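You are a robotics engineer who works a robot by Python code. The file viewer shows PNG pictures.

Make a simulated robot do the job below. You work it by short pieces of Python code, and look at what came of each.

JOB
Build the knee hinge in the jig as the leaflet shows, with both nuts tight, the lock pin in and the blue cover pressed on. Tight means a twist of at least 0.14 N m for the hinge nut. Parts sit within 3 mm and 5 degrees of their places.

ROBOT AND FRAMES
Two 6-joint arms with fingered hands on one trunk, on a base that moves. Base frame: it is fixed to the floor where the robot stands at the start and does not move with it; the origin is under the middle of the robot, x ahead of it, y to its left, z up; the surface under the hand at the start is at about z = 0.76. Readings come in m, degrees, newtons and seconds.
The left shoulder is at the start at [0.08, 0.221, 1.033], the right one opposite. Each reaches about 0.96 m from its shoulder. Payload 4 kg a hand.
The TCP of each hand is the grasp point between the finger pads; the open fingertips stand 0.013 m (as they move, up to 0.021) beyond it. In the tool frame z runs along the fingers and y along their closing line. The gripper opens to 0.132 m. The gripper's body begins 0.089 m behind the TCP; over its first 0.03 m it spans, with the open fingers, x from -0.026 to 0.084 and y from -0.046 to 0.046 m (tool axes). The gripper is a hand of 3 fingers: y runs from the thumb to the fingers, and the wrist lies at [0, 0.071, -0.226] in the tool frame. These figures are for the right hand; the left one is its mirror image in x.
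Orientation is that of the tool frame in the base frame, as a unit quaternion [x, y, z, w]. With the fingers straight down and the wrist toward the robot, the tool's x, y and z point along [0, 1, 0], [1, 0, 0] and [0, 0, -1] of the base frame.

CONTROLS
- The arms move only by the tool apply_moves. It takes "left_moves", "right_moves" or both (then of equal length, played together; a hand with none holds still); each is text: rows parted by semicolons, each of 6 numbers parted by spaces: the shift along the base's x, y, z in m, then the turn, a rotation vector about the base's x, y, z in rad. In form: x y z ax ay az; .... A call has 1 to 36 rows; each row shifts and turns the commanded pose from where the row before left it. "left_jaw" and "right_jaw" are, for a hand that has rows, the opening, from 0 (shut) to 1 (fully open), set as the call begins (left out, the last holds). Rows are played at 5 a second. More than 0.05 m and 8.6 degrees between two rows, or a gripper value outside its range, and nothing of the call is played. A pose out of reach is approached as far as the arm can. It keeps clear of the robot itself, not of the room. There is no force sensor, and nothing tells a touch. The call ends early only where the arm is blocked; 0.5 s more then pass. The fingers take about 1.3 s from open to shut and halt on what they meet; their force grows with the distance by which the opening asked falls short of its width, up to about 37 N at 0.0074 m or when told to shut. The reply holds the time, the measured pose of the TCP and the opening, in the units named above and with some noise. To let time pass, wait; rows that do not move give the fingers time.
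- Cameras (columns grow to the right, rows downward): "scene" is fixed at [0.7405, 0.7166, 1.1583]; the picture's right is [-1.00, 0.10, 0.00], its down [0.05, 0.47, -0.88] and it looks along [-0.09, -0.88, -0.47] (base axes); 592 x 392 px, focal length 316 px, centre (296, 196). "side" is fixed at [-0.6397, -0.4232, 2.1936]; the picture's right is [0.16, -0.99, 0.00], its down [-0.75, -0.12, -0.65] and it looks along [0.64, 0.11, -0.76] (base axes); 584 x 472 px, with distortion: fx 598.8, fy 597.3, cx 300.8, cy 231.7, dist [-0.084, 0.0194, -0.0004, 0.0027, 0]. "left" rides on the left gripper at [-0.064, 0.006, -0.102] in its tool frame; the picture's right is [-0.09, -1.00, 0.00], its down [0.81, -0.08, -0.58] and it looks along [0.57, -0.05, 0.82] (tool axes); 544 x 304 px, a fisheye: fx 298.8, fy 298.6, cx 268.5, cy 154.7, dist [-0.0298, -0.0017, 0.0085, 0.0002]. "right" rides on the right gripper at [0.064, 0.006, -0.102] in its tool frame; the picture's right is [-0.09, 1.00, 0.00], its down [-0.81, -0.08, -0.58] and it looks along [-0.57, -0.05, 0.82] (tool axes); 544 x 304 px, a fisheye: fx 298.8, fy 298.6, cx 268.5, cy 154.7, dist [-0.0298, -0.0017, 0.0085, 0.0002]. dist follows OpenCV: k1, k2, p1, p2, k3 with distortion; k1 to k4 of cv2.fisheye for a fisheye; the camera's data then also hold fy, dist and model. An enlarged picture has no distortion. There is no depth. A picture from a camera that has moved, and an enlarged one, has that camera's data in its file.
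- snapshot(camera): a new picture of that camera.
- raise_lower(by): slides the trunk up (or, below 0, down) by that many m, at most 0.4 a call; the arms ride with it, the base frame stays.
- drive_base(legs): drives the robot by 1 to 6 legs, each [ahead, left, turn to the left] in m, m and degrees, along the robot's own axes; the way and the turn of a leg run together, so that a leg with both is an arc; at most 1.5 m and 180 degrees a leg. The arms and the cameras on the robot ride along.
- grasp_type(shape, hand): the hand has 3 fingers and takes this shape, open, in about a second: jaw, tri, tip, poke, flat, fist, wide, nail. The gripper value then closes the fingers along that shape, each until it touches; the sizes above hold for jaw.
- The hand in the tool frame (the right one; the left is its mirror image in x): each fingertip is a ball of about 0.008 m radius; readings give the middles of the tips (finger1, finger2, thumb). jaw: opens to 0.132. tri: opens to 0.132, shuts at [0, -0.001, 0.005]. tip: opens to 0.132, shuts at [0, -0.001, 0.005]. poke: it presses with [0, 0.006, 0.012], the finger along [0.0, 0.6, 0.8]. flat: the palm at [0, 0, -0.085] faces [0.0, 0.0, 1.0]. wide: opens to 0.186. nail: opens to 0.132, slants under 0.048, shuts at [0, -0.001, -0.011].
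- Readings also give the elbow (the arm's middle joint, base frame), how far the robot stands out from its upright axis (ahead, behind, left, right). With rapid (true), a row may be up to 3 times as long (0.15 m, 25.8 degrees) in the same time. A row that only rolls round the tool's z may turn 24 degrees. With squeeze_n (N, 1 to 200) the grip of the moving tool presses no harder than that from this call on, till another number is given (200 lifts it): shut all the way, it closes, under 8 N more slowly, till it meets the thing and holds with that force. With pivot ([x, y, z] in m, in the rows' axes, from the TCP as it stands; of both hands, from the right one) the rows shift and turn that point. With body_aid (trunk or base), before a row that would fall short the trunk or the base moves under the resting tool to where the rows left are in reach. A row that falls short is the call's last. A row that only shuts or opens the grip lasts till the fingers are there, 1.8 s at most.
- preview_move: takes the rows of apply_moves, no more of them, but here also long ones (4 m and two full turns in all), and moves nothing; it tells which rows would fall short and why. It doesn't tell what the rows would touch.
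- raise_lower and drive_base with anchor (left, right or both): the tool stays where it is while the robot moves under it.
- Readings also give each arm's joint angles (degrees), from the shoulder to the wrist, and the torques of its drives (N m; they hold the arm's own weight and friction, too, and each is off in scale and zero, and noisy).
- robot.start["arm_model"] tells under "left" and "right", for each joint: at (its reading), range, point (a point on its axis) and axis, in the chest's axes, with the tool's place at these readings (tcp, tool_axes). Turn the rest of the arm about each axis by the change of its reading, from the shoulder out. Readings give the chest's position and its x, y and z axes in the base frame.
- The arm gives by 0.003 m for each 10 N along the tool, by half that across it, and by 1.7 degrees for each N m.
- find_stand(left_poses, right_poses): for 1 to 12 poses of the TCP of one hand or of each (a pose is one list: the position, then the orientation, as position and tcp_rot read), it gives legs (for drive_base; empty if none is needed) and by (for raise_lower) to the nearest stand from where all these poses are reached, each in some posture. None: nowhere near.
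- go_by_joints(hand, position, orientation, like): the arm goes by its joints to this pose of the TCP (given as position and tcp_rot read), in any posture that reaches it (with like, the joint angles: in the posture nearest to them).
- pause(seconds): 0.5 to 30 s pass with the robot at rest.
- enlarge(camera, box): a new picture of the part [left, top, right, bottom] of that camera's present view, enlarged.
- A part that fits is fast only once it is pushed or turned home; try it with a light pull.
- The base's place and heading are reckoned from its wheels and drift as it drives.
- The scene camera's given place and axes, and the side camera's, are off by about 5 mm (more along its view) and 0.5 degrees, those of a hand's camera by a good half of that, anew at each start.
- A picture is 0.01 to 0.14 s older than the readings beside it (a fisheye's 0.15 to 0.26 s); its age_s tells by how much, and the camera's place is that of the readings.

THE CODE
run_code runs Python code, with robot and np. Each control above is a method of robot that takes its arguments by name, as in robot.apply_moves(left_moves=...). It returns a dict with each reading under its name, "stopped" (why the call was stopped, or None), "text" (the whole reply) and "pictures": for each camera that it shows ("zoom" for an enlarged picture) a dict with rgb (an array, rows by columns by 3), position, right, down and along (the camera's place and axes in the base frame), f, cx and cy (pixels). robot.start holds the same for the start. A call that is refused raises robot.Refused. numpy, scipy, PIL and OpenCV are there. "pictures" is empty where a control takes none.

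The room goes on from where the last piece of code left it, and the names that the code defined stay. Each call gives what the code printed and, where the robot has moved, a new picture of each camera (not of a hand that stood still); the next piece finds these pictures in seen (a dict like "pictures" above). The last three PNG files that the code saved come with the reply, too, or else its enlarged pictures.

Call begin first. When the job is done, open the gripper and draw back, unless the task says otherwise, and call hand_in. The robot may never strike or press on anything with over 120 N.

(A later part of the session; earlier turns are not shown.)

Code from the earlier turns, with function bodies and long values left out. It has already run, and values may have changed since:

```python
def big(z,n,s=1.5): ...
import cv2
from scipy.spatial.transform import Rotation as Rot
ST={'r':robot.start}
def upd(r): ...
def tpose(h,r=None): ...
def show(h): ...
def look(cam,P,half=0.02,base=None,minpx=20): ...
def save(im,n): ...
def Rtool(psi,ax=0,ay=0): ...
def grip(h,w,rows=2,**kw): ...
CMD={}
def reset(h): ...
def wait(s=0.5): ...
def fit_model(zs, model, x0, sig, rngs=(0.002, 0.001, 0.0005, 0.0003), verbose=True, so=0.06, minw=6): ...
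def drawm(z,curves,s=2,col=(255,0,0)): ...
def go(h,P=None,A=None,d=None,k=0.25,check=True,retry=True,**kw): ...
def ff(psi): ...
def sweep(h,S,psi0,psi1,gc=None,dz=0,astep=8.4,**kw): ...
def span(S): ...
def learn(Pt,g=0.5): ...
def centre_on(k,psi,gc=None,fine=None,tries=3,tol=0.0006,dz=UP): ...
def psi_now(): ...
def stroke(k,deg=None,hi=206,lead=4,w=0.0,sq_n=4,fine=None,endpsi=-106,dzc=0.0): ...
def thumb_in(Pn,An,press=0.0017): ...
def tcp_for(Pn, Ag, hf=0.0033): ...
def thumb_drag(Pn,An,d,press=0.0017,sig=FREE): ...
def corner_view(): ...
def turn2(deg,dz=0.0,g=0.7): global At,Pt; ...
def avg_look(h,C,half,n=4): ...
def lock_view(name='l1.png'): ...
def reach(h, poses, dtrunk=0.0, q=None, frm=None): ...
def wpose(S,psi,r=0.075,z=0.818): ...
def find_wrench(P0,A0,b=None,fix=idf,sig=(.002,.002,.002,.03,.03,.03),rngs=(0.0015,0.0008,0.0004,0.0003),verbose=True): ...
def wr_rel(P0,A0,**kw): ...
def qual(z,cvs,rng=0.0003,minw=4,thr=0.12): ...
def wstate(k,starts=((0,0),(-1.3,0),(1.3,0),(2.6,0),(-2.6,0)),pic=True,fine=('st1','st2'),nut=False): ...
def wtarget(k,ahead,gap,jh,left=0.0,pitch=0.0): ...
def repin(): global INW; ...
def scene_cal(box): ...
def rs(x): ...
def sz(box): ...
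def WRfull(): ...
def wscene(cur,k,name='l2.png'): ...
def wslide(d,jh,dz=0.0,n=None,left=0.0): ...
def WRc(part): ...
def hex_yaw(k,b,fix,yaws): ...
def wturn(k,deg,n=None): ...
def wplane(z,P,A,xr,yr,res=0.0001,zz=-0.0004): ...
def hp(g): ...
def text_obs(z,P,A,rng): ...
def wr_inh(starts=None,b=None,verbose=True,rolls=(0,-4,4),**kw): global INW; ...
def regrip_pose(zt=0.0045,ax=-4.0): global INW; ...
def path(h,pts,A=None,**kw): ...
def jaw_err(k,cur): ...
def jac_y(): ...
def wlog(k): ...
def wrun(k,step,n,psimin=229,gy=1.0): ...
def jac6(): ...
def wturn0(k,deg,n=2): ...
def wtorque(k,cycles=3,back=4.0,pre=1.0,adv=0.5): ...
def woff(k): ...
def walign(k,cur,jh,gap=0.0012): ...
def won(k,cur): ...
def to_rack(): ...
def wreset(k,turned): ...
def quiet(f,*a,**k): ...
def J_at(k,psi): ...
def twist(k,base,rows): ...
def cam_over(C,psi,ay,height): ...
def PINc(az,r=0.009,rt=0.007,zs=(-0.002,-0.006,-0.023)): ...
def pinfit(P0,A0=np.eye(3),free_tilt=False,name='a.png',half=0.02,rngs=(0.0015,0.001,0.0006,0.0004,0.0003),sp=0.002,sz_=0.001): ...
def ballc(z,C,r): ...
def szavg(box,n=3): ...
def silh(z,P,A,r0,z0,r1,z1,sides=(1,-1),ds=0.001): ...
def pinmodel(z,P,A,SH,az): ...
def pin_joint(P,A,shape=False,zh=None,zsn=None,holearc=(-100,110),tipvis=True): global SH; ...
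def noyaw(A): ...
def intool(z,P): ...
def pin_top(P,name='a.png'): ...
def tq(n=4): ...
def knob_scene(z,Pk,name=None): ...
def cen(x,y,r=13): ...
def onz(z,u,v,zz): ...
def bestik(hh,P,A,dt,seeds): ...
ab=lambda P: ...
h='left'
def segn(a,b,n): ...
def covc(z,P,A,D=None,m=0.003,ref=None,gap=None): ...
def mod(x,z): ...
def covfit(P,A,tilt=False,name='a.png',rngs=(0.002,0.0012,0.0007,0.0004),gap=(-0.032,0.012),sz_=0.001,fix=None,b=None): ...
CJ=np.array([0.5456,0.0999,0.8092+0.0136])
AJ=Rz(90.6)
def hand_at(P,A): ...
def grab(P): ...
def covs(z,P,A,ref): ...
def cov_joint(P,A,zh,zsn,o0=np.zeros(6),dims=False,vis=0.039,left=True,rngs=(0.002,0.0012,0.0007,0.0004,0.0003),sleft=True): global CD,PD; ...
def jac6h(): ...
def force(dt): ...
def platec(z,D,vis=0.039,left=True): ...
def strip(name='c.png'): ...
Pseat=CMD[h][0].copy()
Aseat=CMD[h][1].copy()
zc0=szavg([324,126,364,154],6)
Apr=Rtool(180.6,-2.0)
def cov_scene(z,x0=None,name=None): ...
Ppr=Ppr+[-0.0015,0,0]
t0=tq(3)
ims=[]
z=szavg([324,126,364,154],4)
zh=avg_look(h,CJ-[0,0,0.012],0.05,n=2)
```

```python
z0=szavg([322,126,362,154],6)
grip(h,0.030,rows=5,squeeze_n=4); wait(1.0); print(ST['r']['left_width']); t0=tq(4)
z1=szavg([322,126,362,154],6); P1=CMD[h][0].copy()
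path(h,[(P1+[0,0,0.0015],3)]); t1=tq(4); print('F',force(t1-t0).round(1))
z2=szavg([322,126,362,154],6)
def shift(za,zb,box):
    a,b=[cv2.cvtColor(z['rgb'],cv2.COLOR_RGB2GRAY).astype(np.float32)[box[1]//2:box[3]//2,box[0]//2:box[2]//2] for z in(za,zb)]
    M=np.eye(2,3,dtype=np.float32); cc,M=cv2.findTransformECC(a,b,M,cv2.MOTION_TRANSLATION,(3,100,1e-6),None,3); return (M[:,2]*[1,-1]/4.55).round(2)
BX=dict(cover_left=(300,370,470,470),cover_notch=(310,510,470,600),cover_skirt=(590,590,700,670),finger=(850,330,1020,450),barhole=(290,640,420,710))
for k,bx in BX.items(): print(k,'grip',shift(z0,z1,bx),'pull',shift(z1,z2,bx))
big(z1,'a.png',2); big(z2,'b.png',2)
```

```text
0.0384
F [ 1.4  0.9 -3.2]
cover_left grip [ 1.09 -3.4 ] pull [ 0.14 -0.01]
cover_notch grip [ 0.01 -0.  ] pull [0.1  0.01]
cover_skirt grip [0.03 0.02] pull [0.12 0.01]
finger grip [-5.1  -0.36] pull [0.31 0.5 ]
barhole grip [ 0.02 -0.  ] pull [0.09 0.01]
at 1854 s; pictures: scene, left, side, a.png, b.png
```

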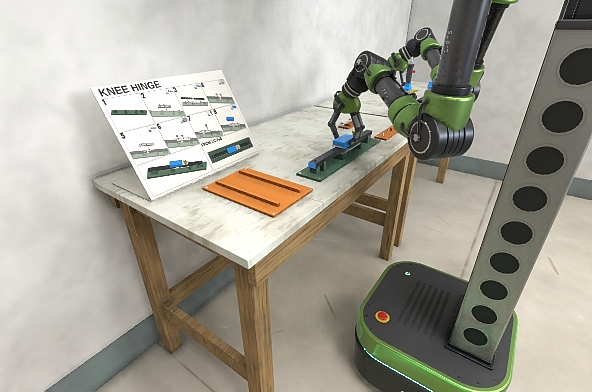

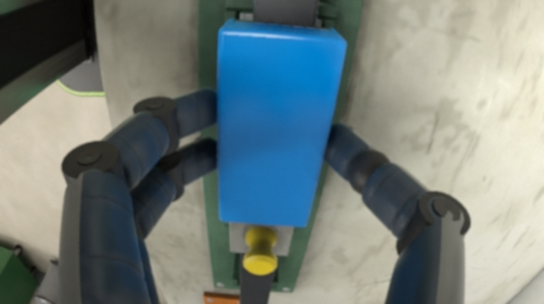

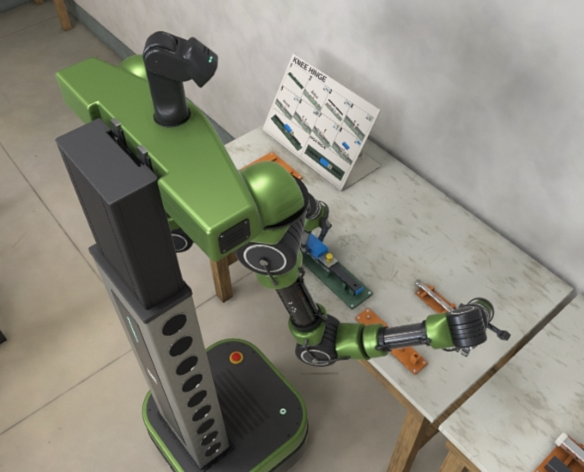

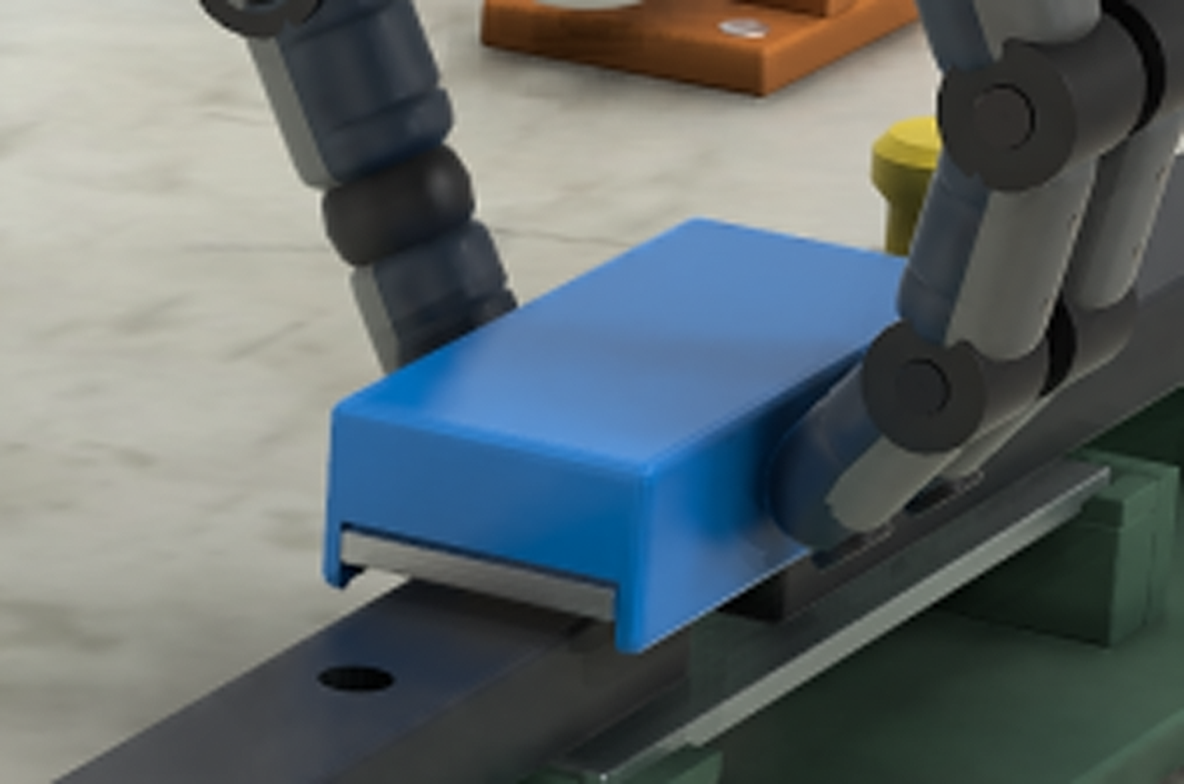

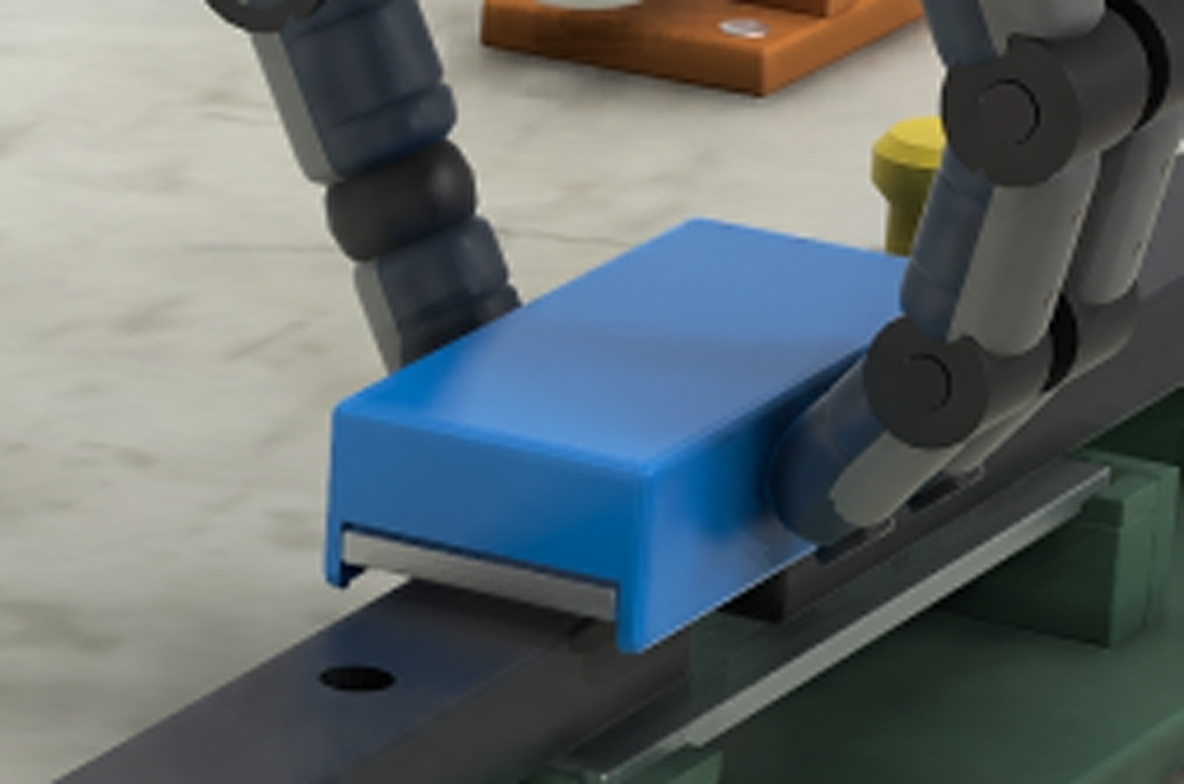

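```python
path(h,[(P1,2)]); grip(h,0.056,rows=4,squeeze_n=4); wait(0.5)
path(h,[(Pseat+[0,0,0.036],6)])
grip(h,0.002,rows=7,squeeze_n=200); wait(1.0); print(np.array(ST['r'][h+'_fingertips'])*1e3)
ims=[]
for a in(0.016,-0.016):
    Pa=Ppr+AJ@[a,0,0]
    go(h,Pa+[0,0,0.004],Apr); path(h,[(Pa,2)]); t0=tq(2)
    for dz in(0.012,0.020):
        path(h,[(Pa-[0,0,dz]+[-0.0002*dz*1e3*0.5,0,0],8)]); t1=tq(2); F=force(t1-t0); print(a,dz,'F',F.round(1),(np.array(ST['r'][h+'_fingertips'])[:,1:]*1e3).ravel(),ST['r']['stopped'])
        z=szavg([322,126,362,154],4); print({k:shift(z0,z,BX[k]) for k in('cover_notch','cover_skirt','barhole')})
    ims.append(z)
    path(h,[(Pa+[0,0,0.005],8)])
path(h,[(Pa+[0,0,0.03],4)]); wait(0.5)
z3=szavg([322,126,362,154],5); print({k:shift(z0,z3,BX[k]) for k in('cover_notch','cover_skirt','barhole')})
big(ims[0],'a.png',2); big(ims[1],'b.png',2); big(z3,'c.png',2)
```

```text
[[-12.4  -3.2   1.9]
 [ 12.3  -5.    0.3]
 [  0.1   5.2  -1.7]]
!! off [-0.0399  0.7808  6.2996] None
0.016 0.012 F [ 2.9 -5.1 12.9] [-4.1 -0.2 -5.7 -1.   7.5 -2.6] None
{'cover_notch': array([ 0.03, -0.05]), 'cover_skirt': array([0.05, 0.01]), 'barhole': array([ 0.08, -0.03])}
!! off [-1.4217  1.0042 10.6996] None
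0.016 0.02 F [  2.1 -10.   24.6] [-4.9 -2.  -7.8 -2.4  9.6 -4. ] None
{'cover_notch': array([-0.19,  0.  ]), 'cover_skirt': array([-0.15,  0.33]), 'barhole': array([-0.01,  0.11])}
-0.016 0.012 F [ 2.1 -5.8 13.4] [-3.7 -0.4 -6.1  0.6  7.9 -3.5] None
{'cover_notch': array([-0.02, -0.  ]), 'cover_skirt': array([-0.  ,  0.07]), 'barhole': array([ 0.03, -0.04])}
!! off [-2.3427  0.2954 10.1996] None
-0.016 0.02 F [ 4.8 -9.5 26.7] [-6.1 -2.5 -7.9 -1.9  8.8 -3.7] None
{'cover_notch': array([-0.03, -0.02]), 'cover_skirt': array([-0.  ,  0.07]), 'barhole': array([ 0.02, -0.03])}
{'cover_notch': array([-0.01,  0.01]), 'cover_skirt': array([0.04, 0.04]), 'barhole': array([0.01, 0.  ])}
at 1888 s; pictures: scene, left, side, a.png, b.png, c.png
```

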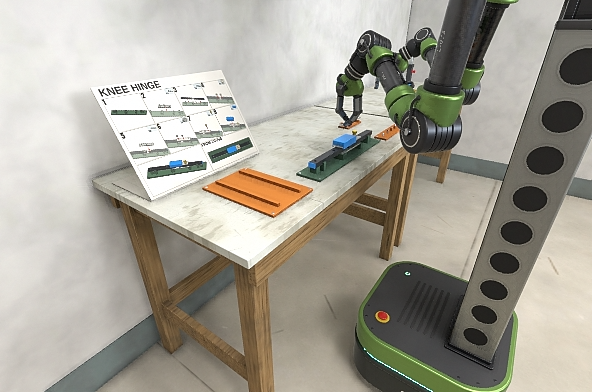

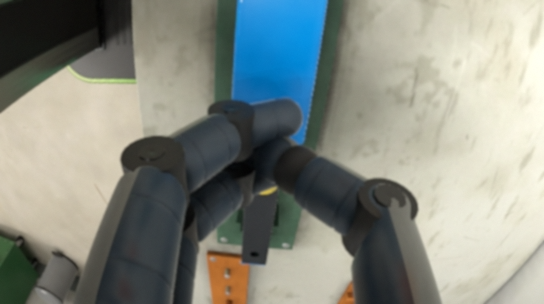

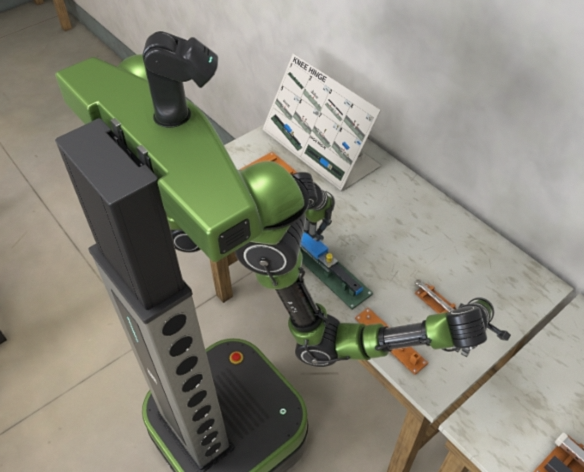

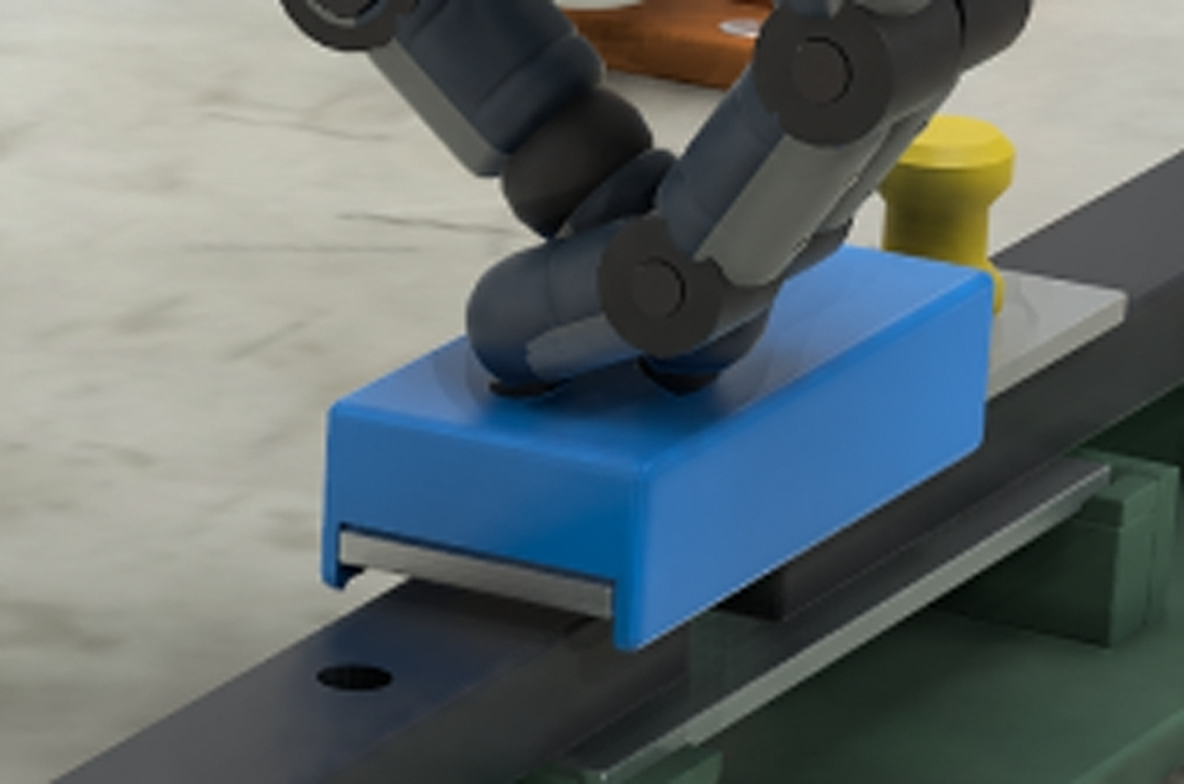

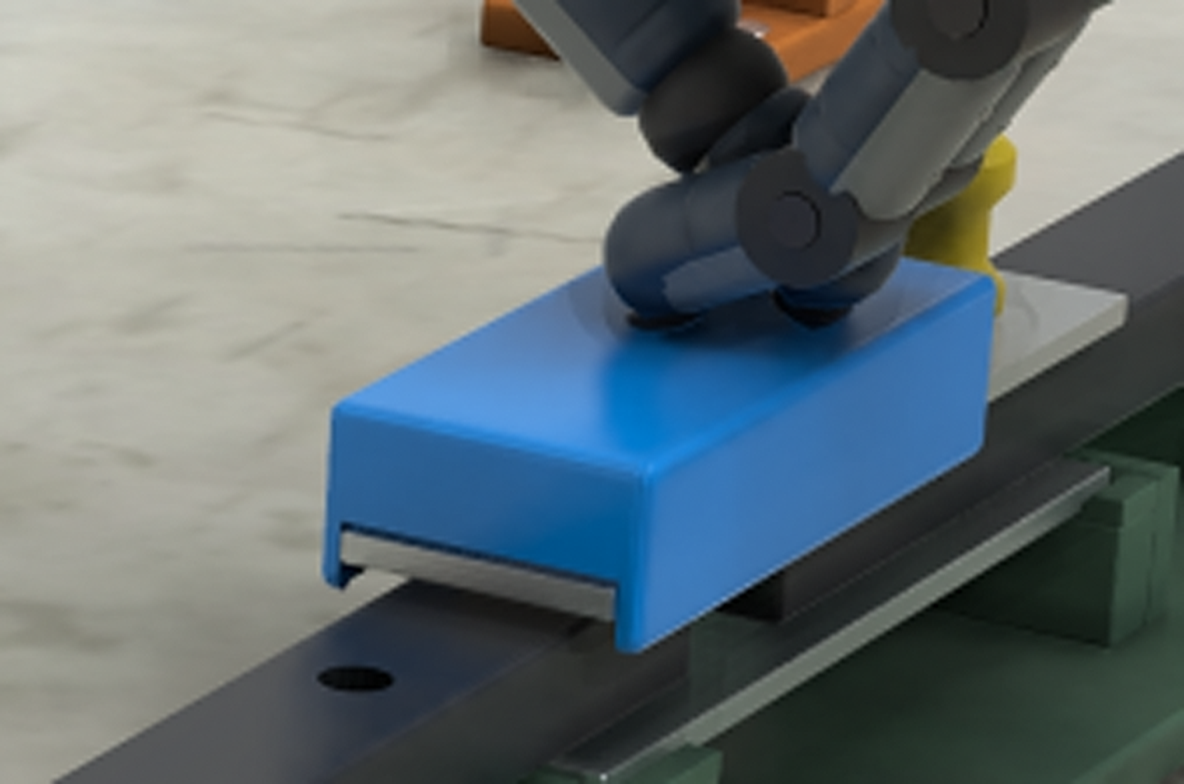

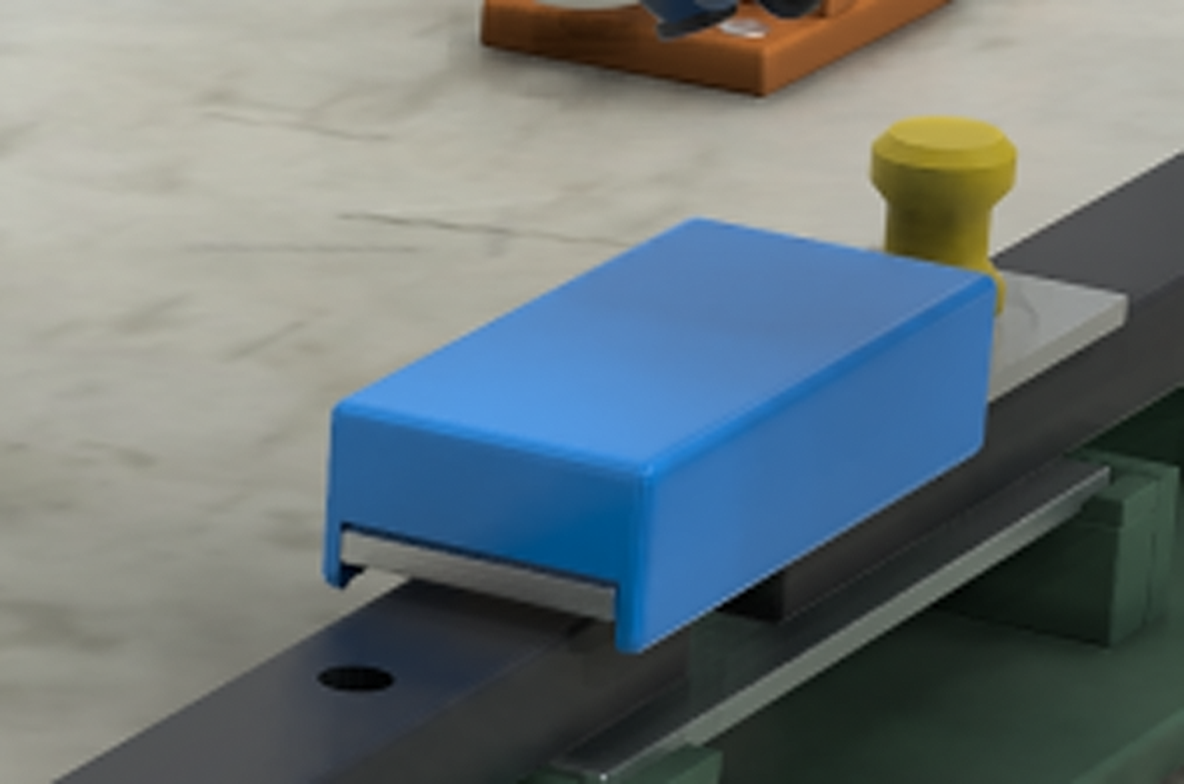

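```python
grip(h,0.132,rows=2,squeeze_n=200); path(h,[(CMD[h][0]+[0,0,0.02],4)]); wait(0.5)
Pv,Av=np.array([0.56,0.06,0.93]),Rtool(186,10,-15)
print(reach(h,[(Pv,Av)]))
for ay in(-20,-10,10,20):
    Av=Rtool(186,10,ay); print(ay,reach(h,[(Pv,Av)]),(Av@np.array([0.57,-0.05,0.82])).round(2))
```

```text
([15.5], array([ -52.6,    8.3,    0. ,  118.8,  -48.4,  -99.5, -149.7]))
-20 ([14.1], array([ -53.9,    9.9,    0. ,  115.7,  -51.6, -100.9, -152.1])) [ 0.22 -0.24 -0.95]
-10 ([17.1], array([ -51.2,    6.6,    0. ,  121.8,  -45. ,  -97.9, -147.2])) [ 0.23 -0.4  -0.89]
10 ([15.4], array([ -43.8,   -1.6,    0. ,  131.6,  -30.4,  -87.7, -136.8])) [ 0.26 -0.68 -0.69]
20 ([12.4], array([ -39.2,   -6.4,    0. ,  134.6,  -22.8,  -80. , -132.1])) [ 0.28 -0.78 -0.56]
at 1893 s; pictures: scene, left, side
```

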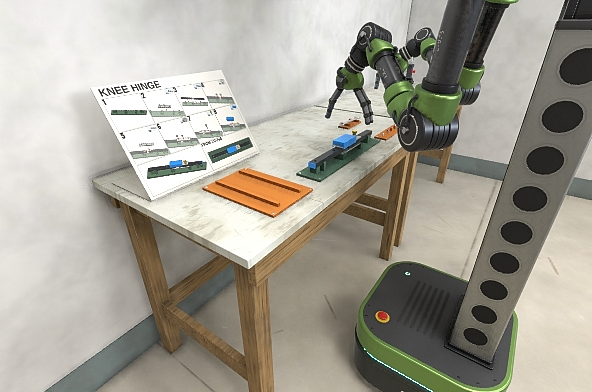

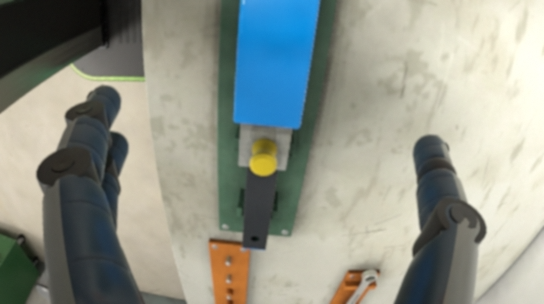

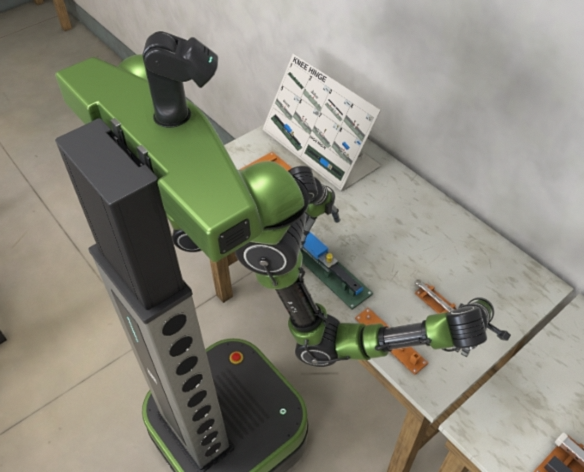

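```python
r=upd(robot.raise_lower(by=0.15)); wait(0.5); reset('left'); reset('right')
go('right',CMD['right'][0],CMD['right'][1],jaw=1.0)
go('left',np.array([0.555,0.17,1.04]),Rtool(182,3,-8)); wait(1.0); show('left'); show('right')
z=avg_look('left',CJ+[0,-0.02,-0.02],0.12,n=4); z['rgb']=z['rgb'].astype(np.uint8); big(z,'a.png',2)
big(szavg([294,120,384,182],4),'b.png',2)
zsd=look('side',np.array([0.6,-0.1,0.78]),0.27); big(zsd,'c.png',2)
```

```text
left P [0.5554 0.1693 1.0404] psi 181.39 z-axis [ 0.05    0.1437 -0.9884] w 0.1319 q [-33.5, -5.6, 0.0, 130.9, -28.4, -90.4, -157.8] t 1900.2
right P [ 0.6216 -0.4206  1.0501] psi 194.88 z-axis [ 0.2485  0.0668 -0.9663] w 0.1309 q [49.3, 9.9, 0.0, 111.1, 47.3, -89.1, 129.8] t 1900.2
at 1900 s; pictures: scene, right, left, side, a.png, b.png, c.png
```

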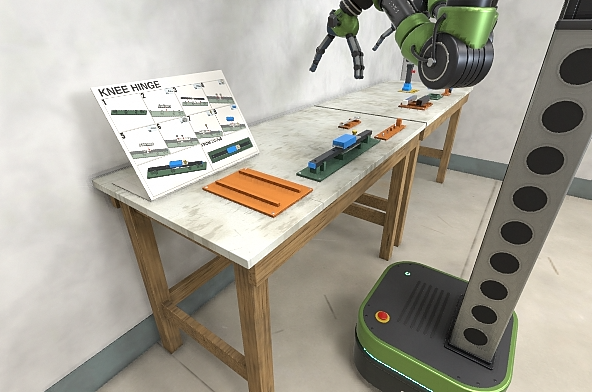

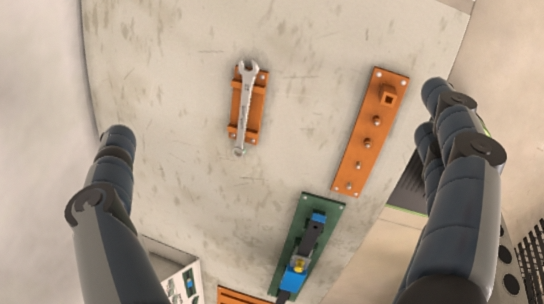

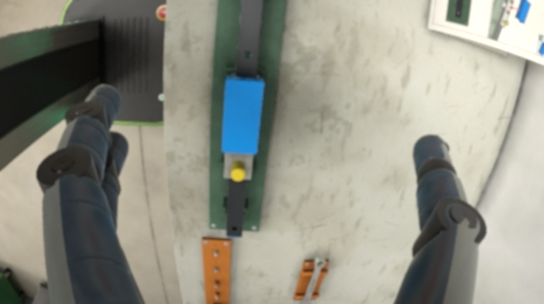

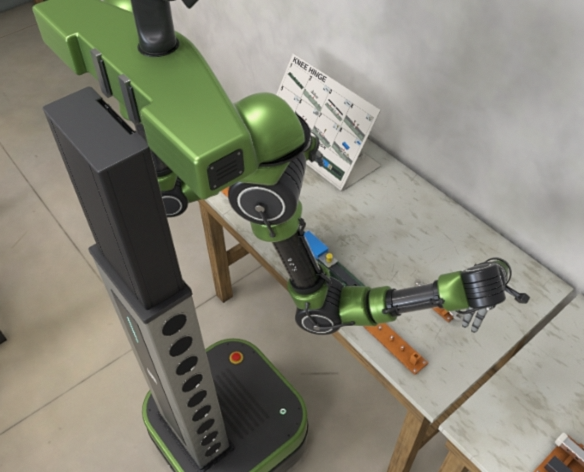

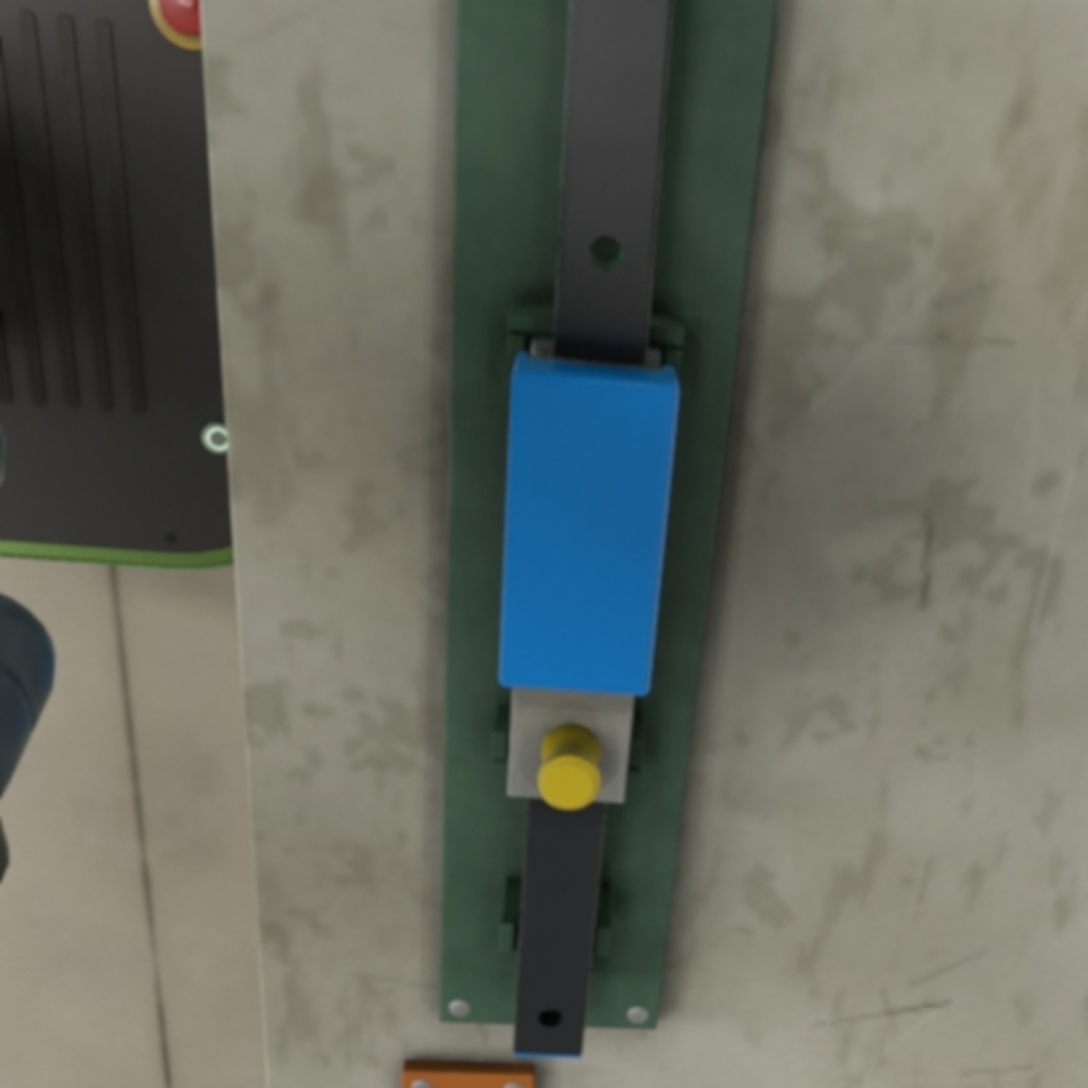

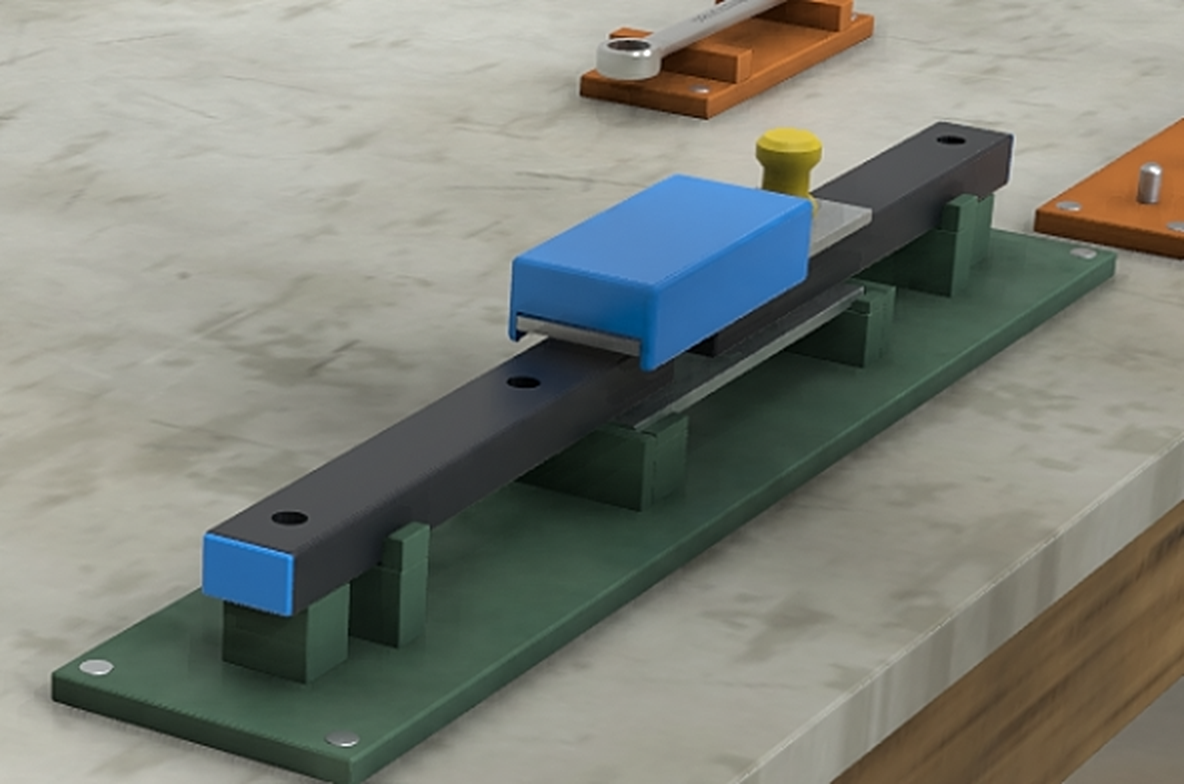

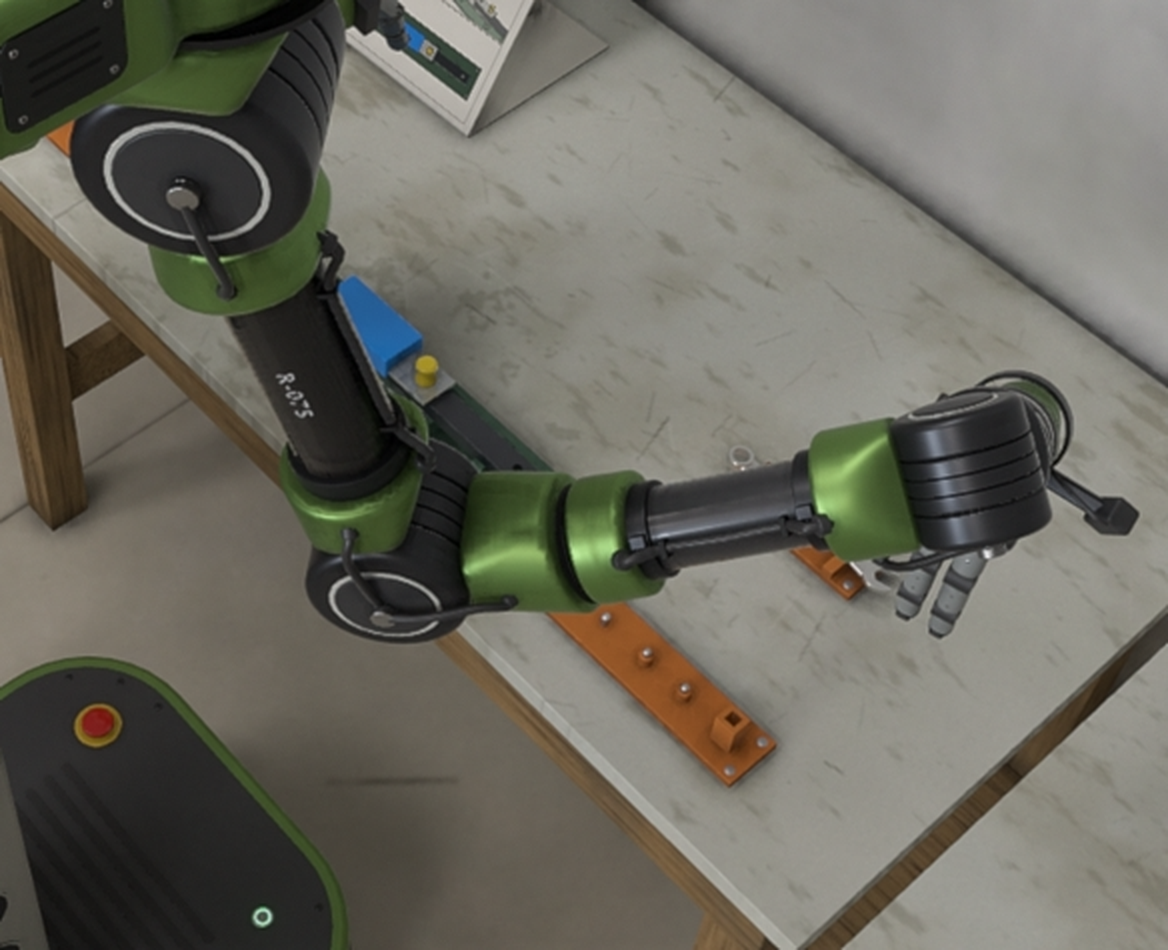

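Request:
hand_in()

```text
Handed in.
```

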